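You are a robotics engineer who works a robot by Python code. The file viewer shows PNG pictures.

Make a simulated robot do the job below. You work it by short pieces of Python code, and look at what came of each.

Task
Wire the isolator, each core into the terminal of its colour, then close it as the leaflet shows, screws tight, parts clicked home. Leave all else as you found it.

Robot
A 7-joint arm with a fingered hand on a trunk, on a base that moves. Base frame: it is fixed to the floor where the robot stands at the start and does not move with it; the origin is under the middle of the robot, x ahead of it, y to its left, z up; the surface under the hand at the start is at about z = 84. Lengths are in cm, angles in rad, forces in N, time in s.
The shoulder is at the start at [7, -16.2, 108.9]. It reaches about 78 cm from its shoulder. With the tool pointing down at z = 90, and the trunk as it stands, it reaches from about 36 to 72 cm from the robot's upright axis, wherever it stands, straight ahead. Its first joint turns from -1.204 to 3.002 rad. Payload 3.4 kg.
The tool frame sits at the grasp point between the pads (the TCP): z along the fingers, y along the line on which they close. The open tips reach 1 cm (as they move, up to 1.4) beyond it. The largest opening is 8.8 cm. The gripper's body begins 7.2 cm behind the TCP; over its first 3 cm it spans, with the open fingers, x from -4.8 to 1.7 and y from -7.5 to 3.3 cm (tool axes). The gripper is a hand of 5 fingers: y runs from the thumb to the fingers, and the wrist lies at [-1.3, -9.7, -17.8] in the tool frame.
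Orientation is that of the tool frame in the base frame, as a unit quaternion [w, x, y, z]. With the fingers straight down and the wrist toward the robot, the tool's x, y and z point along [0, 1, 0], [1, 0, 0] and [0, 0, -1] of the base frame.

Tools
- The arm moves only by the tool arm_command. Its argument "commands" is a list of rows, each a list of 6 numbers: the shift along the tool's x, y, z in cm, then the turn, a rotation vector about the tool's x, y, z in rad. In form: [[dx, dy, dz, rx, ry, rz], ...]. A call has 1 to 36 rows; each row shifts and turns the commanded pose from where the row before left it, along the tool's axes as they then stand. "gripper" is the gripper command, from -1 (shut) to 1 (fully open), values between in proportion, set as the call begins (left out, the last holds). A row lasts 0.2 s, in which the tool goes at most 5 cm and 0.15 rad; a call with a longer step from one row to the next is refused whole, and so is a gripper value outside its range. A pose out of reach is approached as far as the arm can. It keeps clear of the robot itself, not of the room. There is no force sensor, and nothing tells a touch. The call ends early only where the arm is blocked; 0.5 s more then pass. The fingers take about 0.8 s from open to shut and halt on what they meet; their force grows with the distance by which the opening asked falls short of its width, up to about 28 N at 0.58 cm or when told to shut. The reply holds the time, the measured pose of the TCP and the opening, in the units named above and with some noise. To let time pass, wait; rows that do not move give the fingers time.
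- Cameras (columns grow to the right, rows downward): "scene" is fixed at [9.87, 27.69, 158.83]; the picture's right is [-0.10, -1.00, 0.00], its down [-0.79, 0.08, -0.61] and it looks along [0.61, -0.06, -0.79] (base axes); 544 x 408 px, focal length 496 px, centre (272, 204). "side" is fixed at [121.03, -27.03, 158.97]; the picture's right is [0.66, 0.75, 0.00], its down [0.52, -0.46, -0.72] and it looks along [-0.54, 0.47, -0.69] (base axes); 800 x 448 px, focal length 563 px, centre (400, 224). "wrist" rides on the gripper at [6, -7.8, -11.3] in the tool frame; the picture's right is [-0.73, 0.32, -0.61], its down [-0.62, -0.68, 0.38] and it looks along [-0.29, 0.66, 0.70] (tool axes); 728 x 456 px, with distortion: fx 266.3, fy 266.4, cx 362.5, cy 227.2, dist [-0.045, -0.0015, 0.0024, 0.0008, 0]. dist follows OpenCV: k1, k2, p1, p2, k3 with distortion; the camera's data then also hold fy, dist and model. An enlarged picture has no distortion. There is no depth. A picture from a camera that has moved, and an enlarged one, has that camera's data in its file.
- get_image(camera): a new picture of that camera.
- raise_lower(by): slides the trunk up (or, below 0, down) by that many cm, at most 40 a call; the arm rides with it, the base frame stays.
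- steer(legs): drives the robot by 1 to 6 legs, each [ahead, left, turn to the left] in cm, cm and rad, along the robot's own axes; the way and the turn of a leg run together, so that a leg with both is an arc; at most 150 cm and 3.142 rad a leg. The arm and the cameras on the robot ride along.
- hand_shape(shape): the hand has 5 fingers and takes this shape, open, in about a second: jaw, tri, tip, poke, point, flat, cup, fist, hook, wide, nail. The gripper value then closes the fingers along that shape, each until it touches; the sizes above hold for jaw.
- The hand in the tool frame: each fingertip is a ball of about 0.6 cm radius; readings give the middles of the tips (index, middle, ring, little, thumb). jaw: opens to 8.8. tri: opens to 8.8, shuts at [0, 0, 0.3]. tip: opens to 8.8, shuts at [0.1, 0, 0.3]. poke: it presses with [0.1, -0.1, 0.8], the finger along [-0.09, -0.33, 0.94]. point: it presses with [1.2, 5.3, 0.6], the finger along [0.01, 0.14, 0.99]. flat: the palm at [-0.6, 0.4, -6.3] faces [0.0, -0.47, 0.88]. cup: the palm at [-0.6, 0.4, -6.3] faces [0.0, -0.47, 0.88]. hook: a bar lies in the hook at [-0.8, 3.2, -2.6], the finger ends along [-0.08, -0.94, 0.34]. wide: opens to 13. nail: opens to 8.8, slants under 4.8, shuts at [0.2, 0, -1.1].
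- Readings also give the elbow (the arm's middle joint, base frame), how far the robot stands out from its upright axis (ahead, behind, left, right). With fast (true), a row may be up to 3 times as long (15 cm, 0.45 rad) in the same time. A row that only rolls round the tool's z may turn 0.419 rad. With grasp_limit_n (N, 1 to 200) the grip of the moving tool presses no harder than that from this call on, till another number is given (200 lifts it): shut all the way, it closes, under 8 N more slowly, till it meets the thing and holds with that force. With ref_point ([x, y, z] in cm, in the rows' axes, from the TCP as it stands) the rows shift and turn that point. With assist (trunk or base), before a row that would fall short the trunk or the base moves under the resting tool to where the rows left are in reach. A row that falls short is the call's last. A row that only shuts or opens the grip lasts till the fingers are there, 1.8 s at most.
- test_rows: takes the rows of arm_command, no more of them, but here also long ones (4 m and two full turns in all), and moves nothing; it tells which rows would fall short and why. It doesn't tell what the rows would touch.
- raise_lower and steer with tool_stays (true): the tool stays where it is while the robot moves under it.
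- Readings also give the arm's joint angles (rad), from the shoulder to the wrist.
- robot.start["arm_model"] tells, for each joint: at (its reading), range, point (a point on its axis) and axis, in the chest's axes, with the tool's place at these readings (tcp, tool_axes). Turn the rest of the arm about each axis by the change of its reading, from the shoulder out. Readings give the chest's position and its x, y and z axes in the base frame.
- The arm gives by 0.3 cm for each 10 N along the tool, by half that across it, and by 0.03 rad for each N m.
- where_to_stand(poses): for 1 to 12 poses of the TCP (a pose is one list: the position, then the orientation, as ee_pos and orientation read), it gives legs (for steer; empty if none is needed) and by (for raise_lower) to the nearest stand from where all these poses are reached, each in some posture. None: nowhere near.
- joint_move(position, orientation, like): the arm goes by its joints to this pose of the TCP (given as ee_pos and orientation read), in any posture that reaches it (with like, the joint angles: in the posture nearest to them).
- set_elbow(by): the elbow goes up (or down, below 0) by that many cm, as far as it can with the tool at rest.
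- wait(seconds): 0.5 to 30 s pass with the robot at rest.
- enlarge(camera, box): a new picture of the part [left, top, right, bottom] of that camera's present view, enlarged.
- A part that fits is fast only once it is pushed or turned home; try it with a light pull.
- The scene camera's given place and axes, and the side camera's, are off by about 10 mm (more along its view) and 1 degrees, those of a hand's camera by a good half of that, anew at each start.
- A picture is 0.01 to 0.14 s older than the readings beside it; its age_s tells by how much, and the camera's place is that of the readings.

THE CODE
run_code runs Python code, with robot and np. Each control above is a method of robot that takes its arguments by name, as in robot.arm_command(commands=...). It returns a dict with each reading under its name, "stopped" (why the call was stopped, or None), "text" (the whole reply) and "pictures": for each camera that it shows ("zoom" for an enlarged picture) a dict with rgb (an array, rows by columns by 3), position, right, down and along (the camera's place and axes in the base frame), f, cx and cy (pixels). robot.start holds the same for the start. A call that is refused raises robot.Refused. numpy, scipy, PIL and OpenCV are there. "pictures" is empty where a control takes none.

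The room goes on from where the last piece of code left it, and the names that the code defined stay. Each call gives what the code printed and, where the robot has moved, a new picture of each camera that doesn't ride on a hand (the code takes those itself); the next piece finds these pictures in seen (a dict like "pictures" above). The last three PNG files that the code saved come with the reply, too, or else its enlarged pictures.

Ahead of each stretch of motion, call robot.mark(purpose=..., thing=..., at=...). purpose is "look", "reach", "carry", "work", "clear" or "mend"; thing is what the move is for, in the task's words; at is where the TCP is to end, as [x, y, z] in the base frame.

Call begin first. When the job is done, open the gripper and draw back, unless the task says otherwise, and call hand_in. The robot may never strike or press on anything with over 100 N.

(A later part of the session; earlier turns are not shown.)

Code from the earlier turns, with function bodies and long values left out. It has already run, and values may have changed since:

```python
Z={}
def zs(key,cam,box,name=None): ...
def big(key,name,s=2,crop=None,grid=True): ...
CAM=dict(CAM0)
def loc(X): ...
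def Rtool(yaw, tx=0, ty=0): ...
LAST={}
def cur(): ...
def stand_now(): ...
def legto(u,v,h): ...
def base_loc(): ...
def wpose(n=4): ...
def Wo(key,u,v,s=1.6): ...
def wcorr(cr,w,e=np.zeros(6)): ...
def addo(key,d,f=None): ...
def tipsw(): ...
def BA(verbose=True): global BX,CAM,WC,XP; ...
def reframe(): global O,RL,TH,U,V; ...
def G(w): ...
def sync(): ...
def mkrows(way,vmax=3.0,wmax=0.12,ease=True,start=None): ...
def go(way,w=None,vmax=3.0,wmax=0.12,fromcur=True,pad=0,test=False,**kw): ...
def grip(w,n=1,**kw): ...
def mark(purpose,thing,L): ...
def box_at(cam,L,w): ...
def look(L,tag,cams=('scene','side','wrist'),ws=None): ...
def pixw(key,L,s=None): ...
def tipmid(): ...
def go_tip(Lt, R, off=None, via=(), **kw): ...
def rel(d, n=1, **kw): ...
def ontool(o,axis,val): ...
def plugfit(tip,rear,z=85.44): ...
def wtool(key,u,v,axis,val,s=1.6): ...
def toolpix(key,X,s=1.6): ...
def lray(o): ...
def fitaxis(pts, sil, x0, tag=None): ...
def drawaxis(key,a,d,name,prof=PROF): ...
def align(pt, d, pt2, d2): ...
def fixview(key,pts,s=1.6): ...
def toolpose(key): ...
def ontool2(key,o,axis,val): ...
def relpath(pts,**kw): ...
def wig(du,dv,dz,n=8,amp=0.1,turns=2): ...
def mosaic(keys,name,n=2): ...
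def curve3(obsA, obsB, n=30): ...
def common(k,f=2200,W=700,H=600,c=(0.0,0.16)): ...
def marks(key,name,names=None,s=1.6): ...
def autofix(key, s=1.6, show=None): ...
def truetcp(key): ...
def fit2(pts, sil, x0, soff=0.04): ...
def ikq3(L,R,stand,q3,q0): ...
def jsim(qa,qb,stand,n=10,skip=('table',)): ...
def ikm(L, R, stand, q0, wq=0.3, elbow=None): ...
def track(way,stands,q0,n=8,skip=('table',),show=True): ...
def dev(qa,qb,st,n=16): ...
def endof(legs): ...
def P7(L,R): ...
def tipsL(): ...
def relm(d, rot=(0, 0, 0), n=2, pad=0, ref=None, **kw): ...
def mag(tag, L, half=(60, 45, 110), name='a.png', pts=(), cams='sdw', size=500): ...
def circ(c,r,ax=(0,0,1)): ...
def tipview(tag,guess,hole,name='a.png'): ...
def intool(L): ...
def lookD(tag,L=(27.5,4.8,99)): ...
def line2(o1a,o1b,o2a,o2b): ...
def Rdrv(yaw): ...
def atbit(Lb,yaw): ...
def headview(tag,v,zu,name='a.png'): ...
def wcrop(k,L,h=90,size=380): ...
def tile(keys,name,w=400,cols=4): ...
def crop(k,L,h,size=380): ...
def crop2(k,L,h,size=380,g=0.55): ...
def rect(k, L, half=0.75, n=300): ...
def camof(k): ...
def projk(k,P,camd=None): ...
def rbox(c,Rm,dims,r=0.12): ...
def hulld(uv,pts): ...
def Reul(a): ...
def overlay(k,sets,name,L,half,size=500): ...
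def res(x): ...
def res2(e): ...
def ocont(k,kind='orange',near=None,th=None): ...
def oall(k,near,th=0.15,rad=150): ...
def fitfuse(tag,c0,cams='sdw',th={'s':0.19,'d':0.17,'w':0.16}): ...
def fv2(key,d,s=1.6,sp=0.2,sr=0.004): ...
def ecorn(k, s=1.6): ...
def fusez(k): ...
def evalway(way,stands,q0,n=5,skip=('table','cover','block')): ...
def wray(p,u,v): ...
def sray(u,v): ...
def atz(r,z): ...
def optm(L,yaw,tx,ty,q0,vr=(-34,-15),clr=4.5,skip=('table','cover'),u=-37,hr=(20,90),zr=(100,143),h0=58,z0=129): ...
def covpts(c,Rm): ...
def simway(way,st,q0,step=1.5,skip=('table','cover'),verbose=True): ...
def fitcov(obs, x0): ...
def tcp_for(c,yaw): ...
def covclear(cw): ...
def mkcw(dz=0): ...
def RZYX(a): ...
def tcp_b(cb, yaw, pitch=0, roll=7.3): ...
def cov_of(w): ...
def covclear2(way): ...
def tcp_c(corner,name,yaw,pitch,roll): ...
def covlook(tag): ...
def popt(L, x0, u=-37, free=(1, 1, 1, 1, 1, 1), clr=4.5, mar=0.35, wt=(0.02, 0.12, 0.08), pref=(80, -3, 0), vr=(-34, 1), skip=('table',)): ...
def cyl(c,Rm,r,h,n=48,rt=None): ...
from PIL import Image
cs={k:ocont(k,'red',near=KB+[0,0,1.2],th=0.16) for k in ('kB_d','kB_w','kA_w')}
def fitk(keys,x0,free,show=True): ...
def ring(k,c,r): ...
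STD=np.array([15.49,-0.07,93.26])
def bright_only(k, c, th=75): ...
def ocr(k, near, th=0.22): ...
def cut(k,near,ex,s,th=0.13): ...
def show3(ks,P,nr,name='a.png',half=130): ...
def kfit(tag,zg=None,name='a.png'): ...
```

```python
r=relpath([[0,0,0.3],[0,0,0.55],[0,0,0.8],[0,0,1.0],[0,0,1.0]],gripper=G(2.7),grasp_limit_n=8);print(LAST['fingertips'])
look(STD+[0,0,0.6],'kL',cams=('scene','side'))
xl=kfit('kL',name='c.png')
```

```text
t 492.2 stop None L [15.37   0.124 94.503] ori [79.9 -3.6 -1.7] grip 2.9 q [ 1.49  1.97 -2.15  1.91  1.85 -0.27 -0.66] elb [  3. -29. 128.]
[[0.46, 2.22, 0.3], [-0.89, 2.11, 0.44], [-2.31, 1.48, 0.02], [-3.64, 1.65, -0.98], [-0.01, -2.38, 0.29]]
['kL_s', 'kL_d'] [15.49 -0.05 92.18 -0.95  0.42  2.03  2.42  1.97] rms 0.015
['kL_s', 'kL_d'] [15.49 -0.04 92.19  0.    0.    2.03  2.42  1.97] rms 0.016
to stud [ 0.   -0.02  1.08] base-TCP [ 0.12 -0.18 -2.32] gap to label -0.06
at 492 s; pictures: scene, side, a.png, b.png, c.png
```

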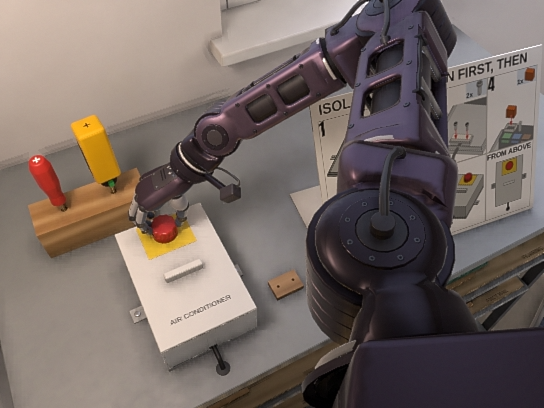

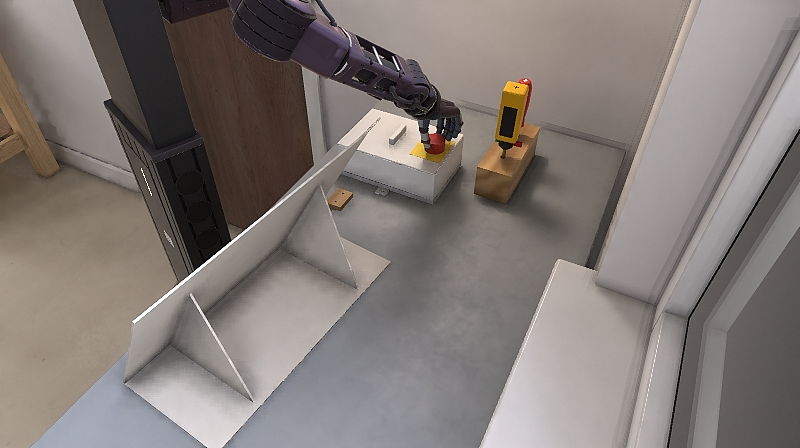

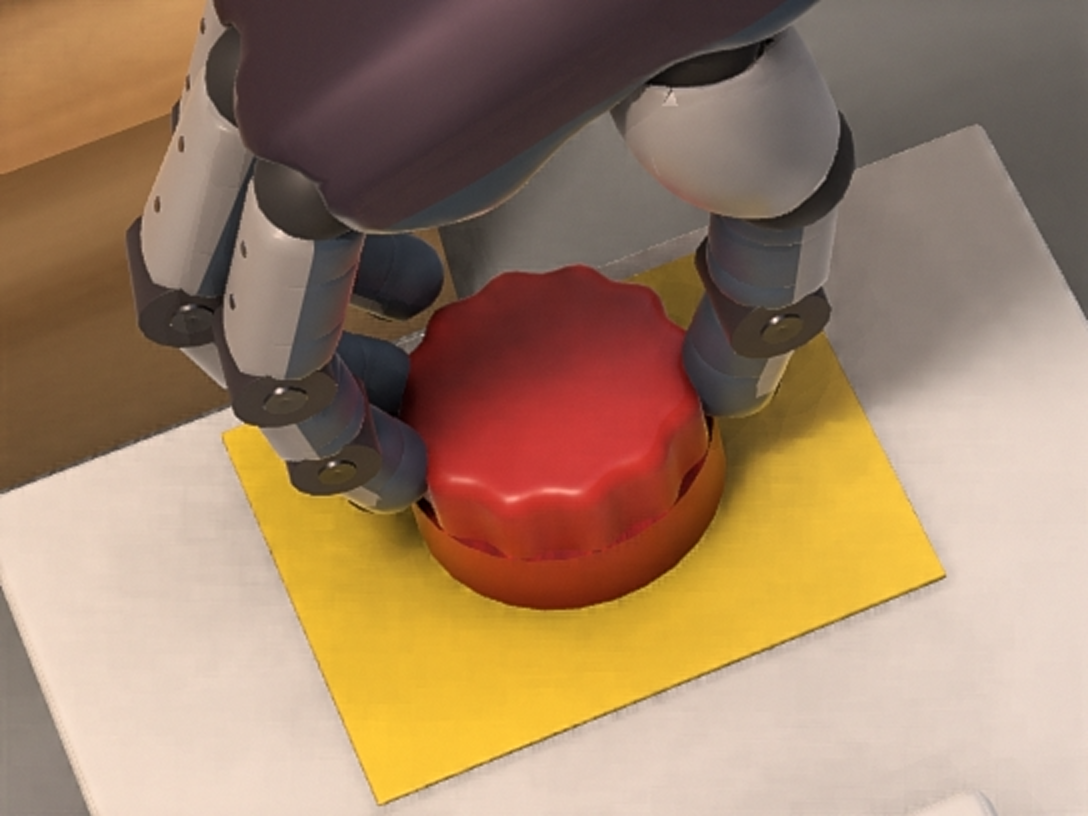

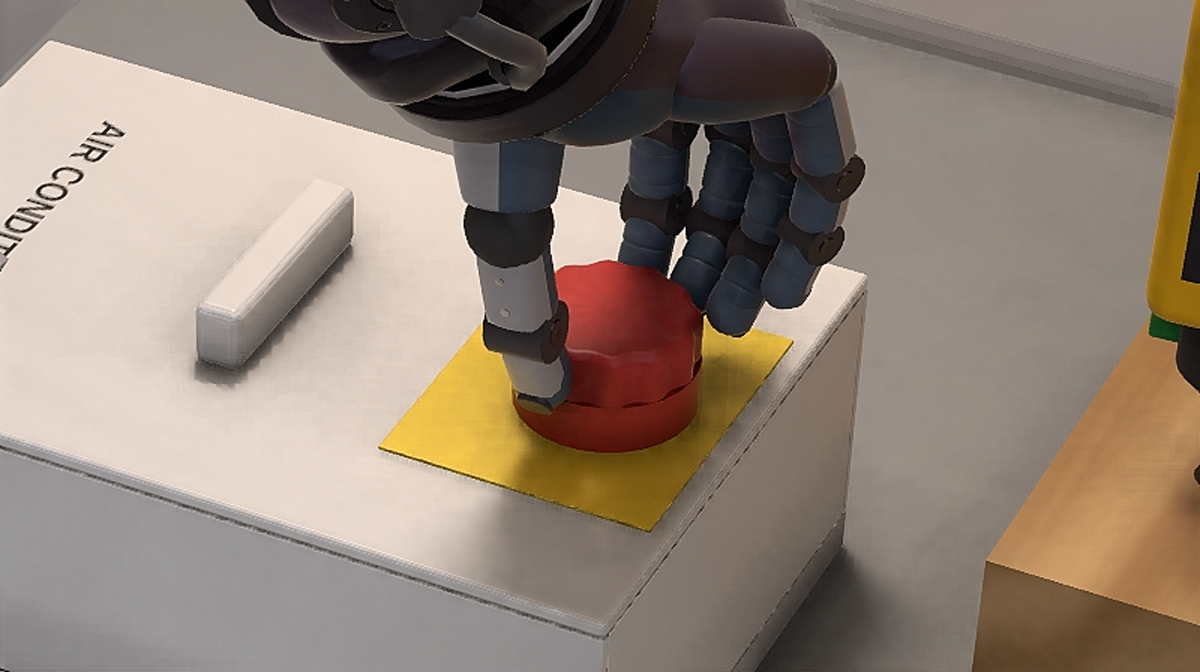

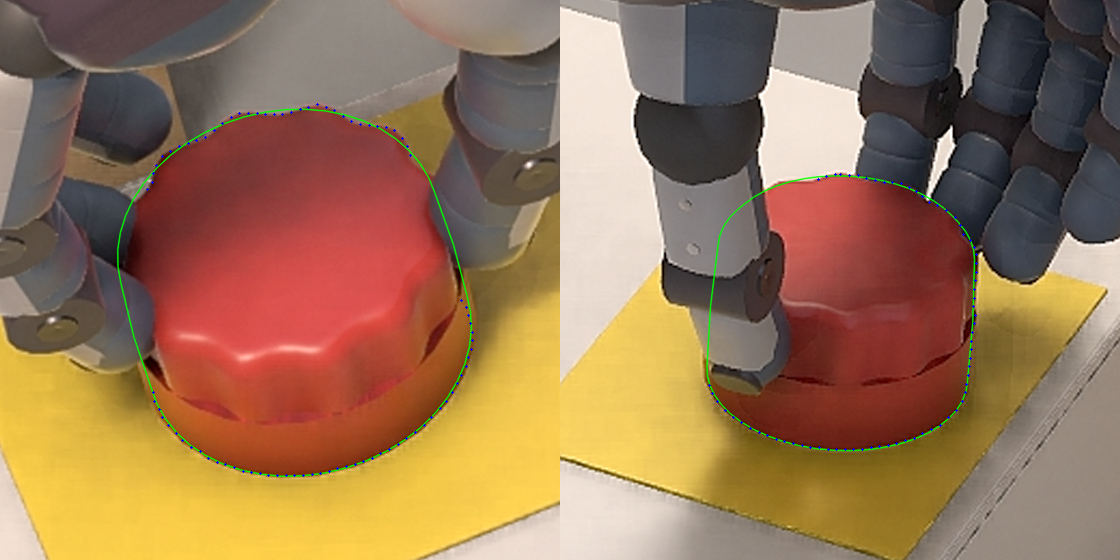

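```python
Lc=loc(cur()[0]);Rc_=cur()[1]
way=[(Lc+[0,0,0.15],Rc_,0.15),(Lc+[0,0,1.0],Rc_,0.9),(Lc+[-0.2,0,4.5],Rc_,2.0),(np.array([13.8,-0.8,106.]),Rtool(82,-4,-2)),(np.array([11.5,-2,114.]),Rtool(84,-4,-2))]
qn=np.array(LAST['joint angles']);s=list(stand_now())
o=simway([(Lc,Rc_)]+[w[:2] for w in way],s,qn);print(o[:,8].round(1))
go(way,vmax=3,test=True)
assert o[:,7].max()<0.2 and o[:,3].max()<2.4 and o[:,8].min()>3
mark('clear','red knob',way[-1][0])
r=go(way,w=8.8,vmax=3);print(r['text'][:700])
zs('fin_s','scene',box_at('scene',np.array([9,0,90.]),230));big('fin_s','a.png',s=2)
zs('fin_d','side',box_at('side',np.array([12,0,90.]),220));big('fin_d','b.png',s=1.5)
look(STD+[0,0,0.6],'kM',cams=('scene','side'));big('fin_s','a.png',s=2);big('fin_d','b.png',s=1.5)
```

```text
[15.4  0.1 94.7] [ 1.47  1.97 -2.14  1.91  1.83 -0.27 -0.64] e 0.00 c 4.4 [  4. -29. 128.]
   [15.4  0.1 95.5] [ 1.45  1.98 -2.1   1.93  1.82 -0.29 -0.62] e 0.00 c 5.3 [  3. -29. 128.]
   [15.2  0.1 99. ] [ 1.41  2.04 -1.94  2.    1.77 -0.39 -0.53] e 0.00 c 6.3 [  2. -30. 129.]
   [ 13.8  -0.8 106. ] [ 1.4   2.18 -1.7   2.11  1.84 -0.62 -0.53] e 0.00 c 8.5 [ -1. -33. 131.]
   [ 11.5  -2.  114. ] [ 1.39  2.3  -1.41  2.2   1.98 -0.86 -0.51] e 0.00 c 15.1 [ -4. -35. 132.]
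[ 4.4  5.3  6.2  6.3  6.3  6.7  7.   7.3  7.8  8.5  9.4 10.4 11.5 12.7 13.8 15.1]
11 every row is in reach
fingertips at the last pose, as now bent (base frame): [[52.6, 37.2, 113.8], [54.0, 37.5, 113.7], [55.5, 37.3, 114.1], [56.6, 37.8, 115.2], [54.3, 33.0, 113.5]]
t 495.5 stop None L [ 11.545  -2.02  113.943] ori [84. -4. -2.] grip 8.15 q [ 1.4   2.3  -1.41  2.2   1.97 -0.86 -0.51] elb [ -4. -34. 132.]
time: 495.5
ee_pos: [53.69, 35.37, 113.83]
orientation: [0.012, -0.14, 0.989, 0.037]
grip_width: 8.15
shape: jaw
fingertips: [[0.52, 4.71, 0.32], [-0.92, 5.01, 0.35], [-2.24, 4.99, -0.01], [-3.62, 4.82, -1.59], [-0.03, -5.1, 0.07]]
joint angles: [1.403, 2.3, -1.414, 2.199, 1.97, -0.864, -0.51]
elbow: [51.55, -0.49, 131.83]
joints allow a turn about the tool's z of: [0.873, -2.443]
trunk travel left (down, up): [-77.1, 16.9]
robot x, y, heading: [10.5, 11.05, 1.56]
stands out: [31.1, 26.1, 26.1, 51.5]
chest position: [10.96, 10.92, 128.25]
chest axes: [[0.0097, 1.0, 0.0008], [-1.0, 0.0097, 0.0024], [0.0023, -0.0009, 1.0]]
at 499 s; pictures: scene, side, a.png, b.png
```

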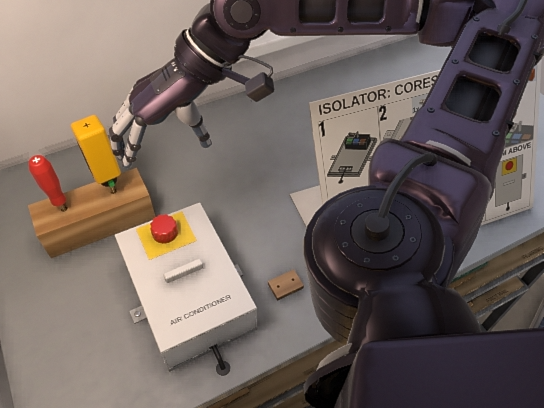

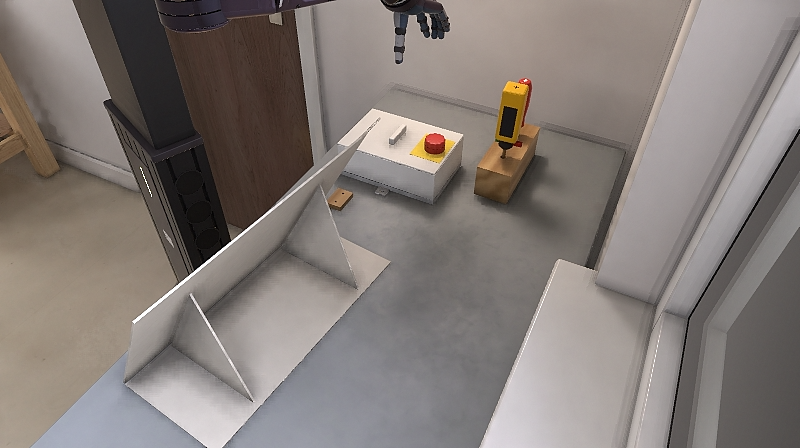

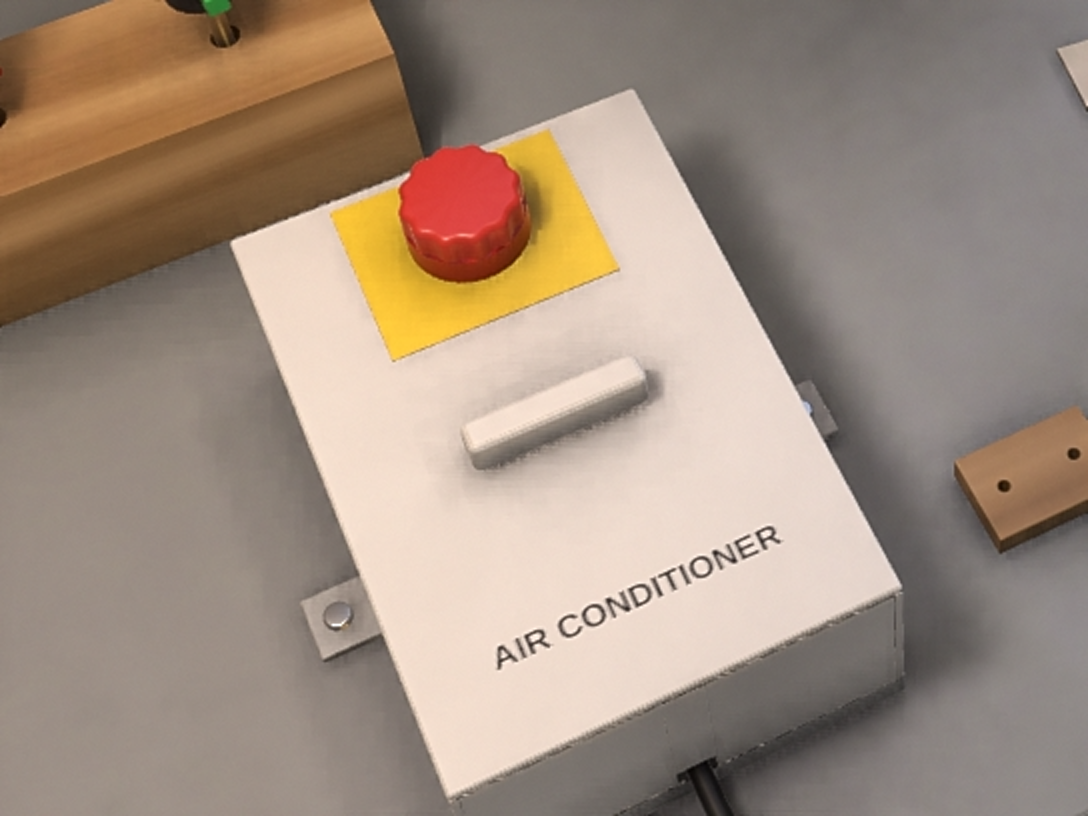

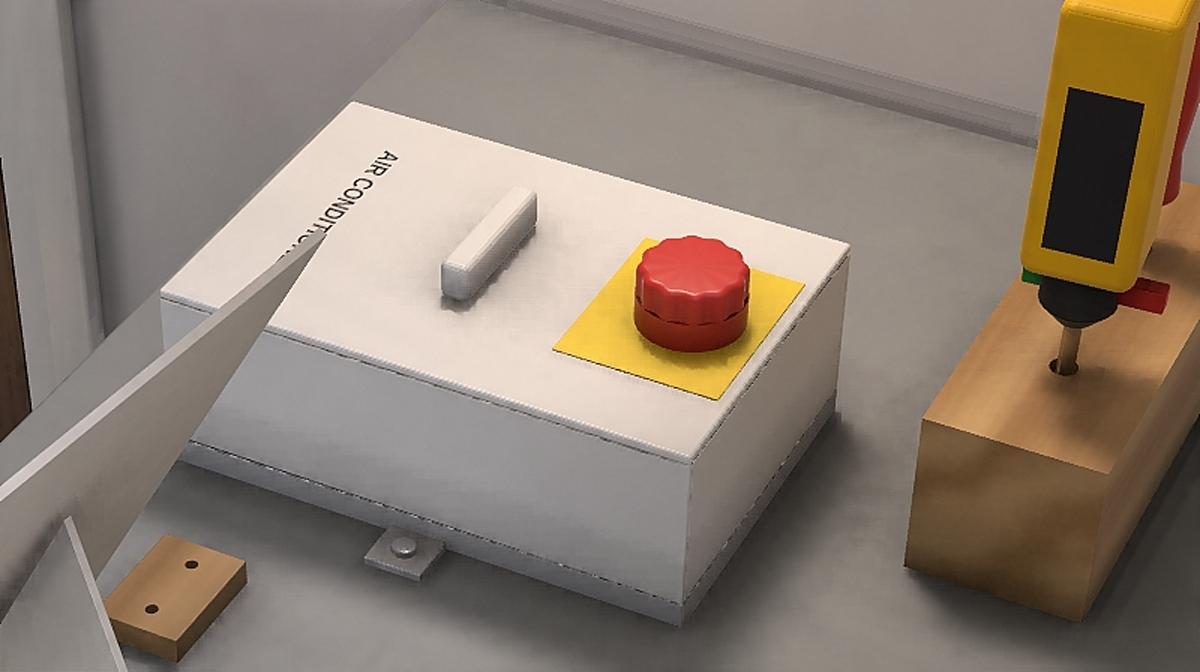

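```python
for k in ('kM_s','kM_d'): cs[k]=ocr(k,STD,0.13)
fitk(['kM_s','kM_d'],[15.5,-0.04,92.2,0,0,2.03,2.42,1.97],[1,1,1,1,1,0,0,0])
for cam,nm in (('scene','a.png'),('side','b.png')):
    a=np.asarray(robot.start['pictures'][cam]['rgb']);b=np.asarray(robot.get_image(camera=cam)['pictures'][cam]['rgb'])
    im=np.hstack([a,b]) if cam=='scene' else np.vstack([a,b])
    Image.fromarray(im.astype(np.uint8)).resize((int(im.shape[1]*1.4),int(im.shape[0]*1.4)),Image.LANCZOS).save(nm)
```

```text
['kM_s', 'kM_d'] [15.5  -0.06 92.2  -0.64 -0.52  2.03  2.42  1.97] rms 0.017
at 503 s; pictures: a.png, b.png
```

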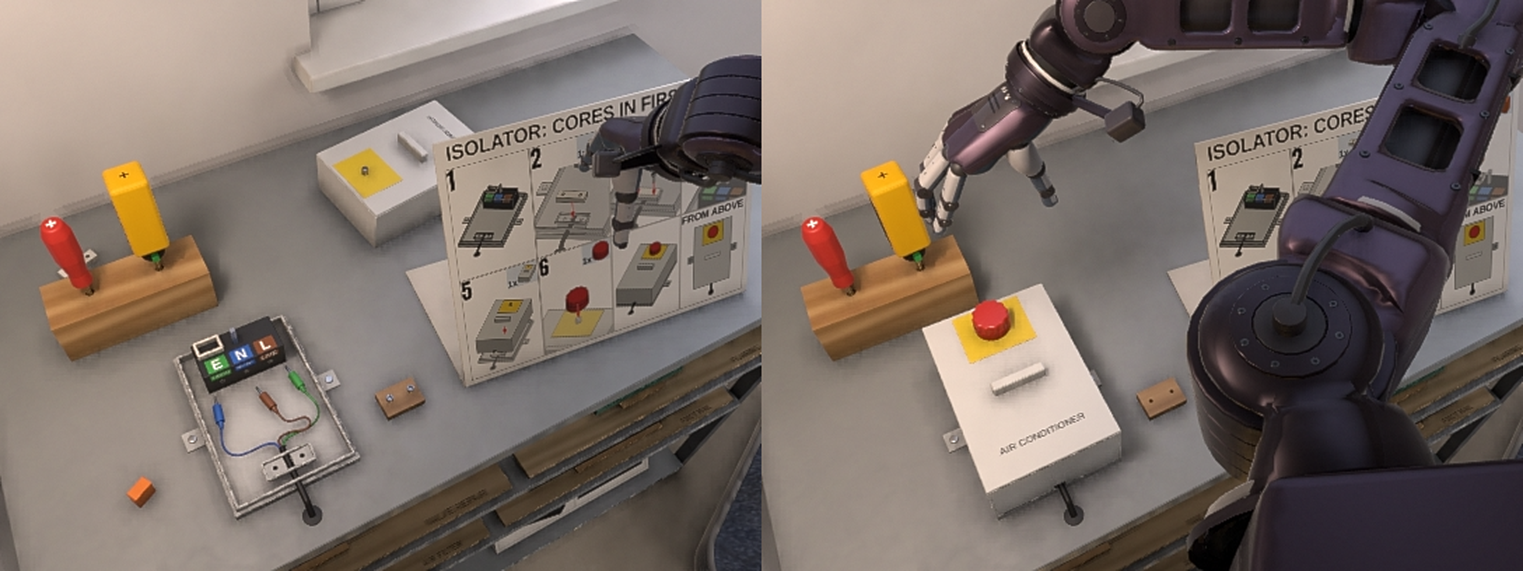

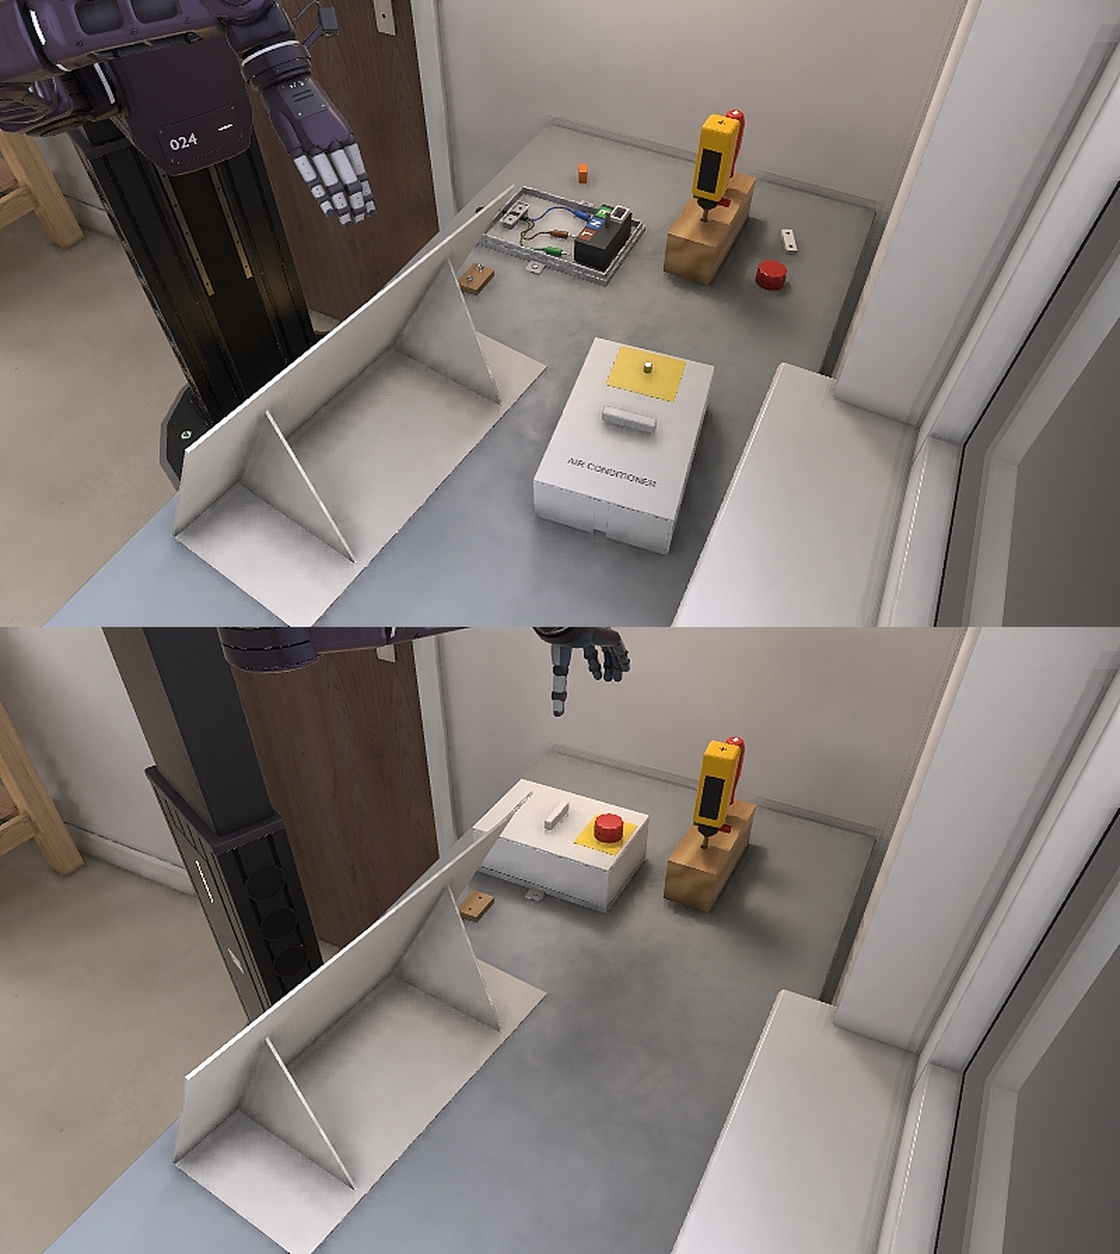

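Request:
hand_in()

```text
Handed in.
```

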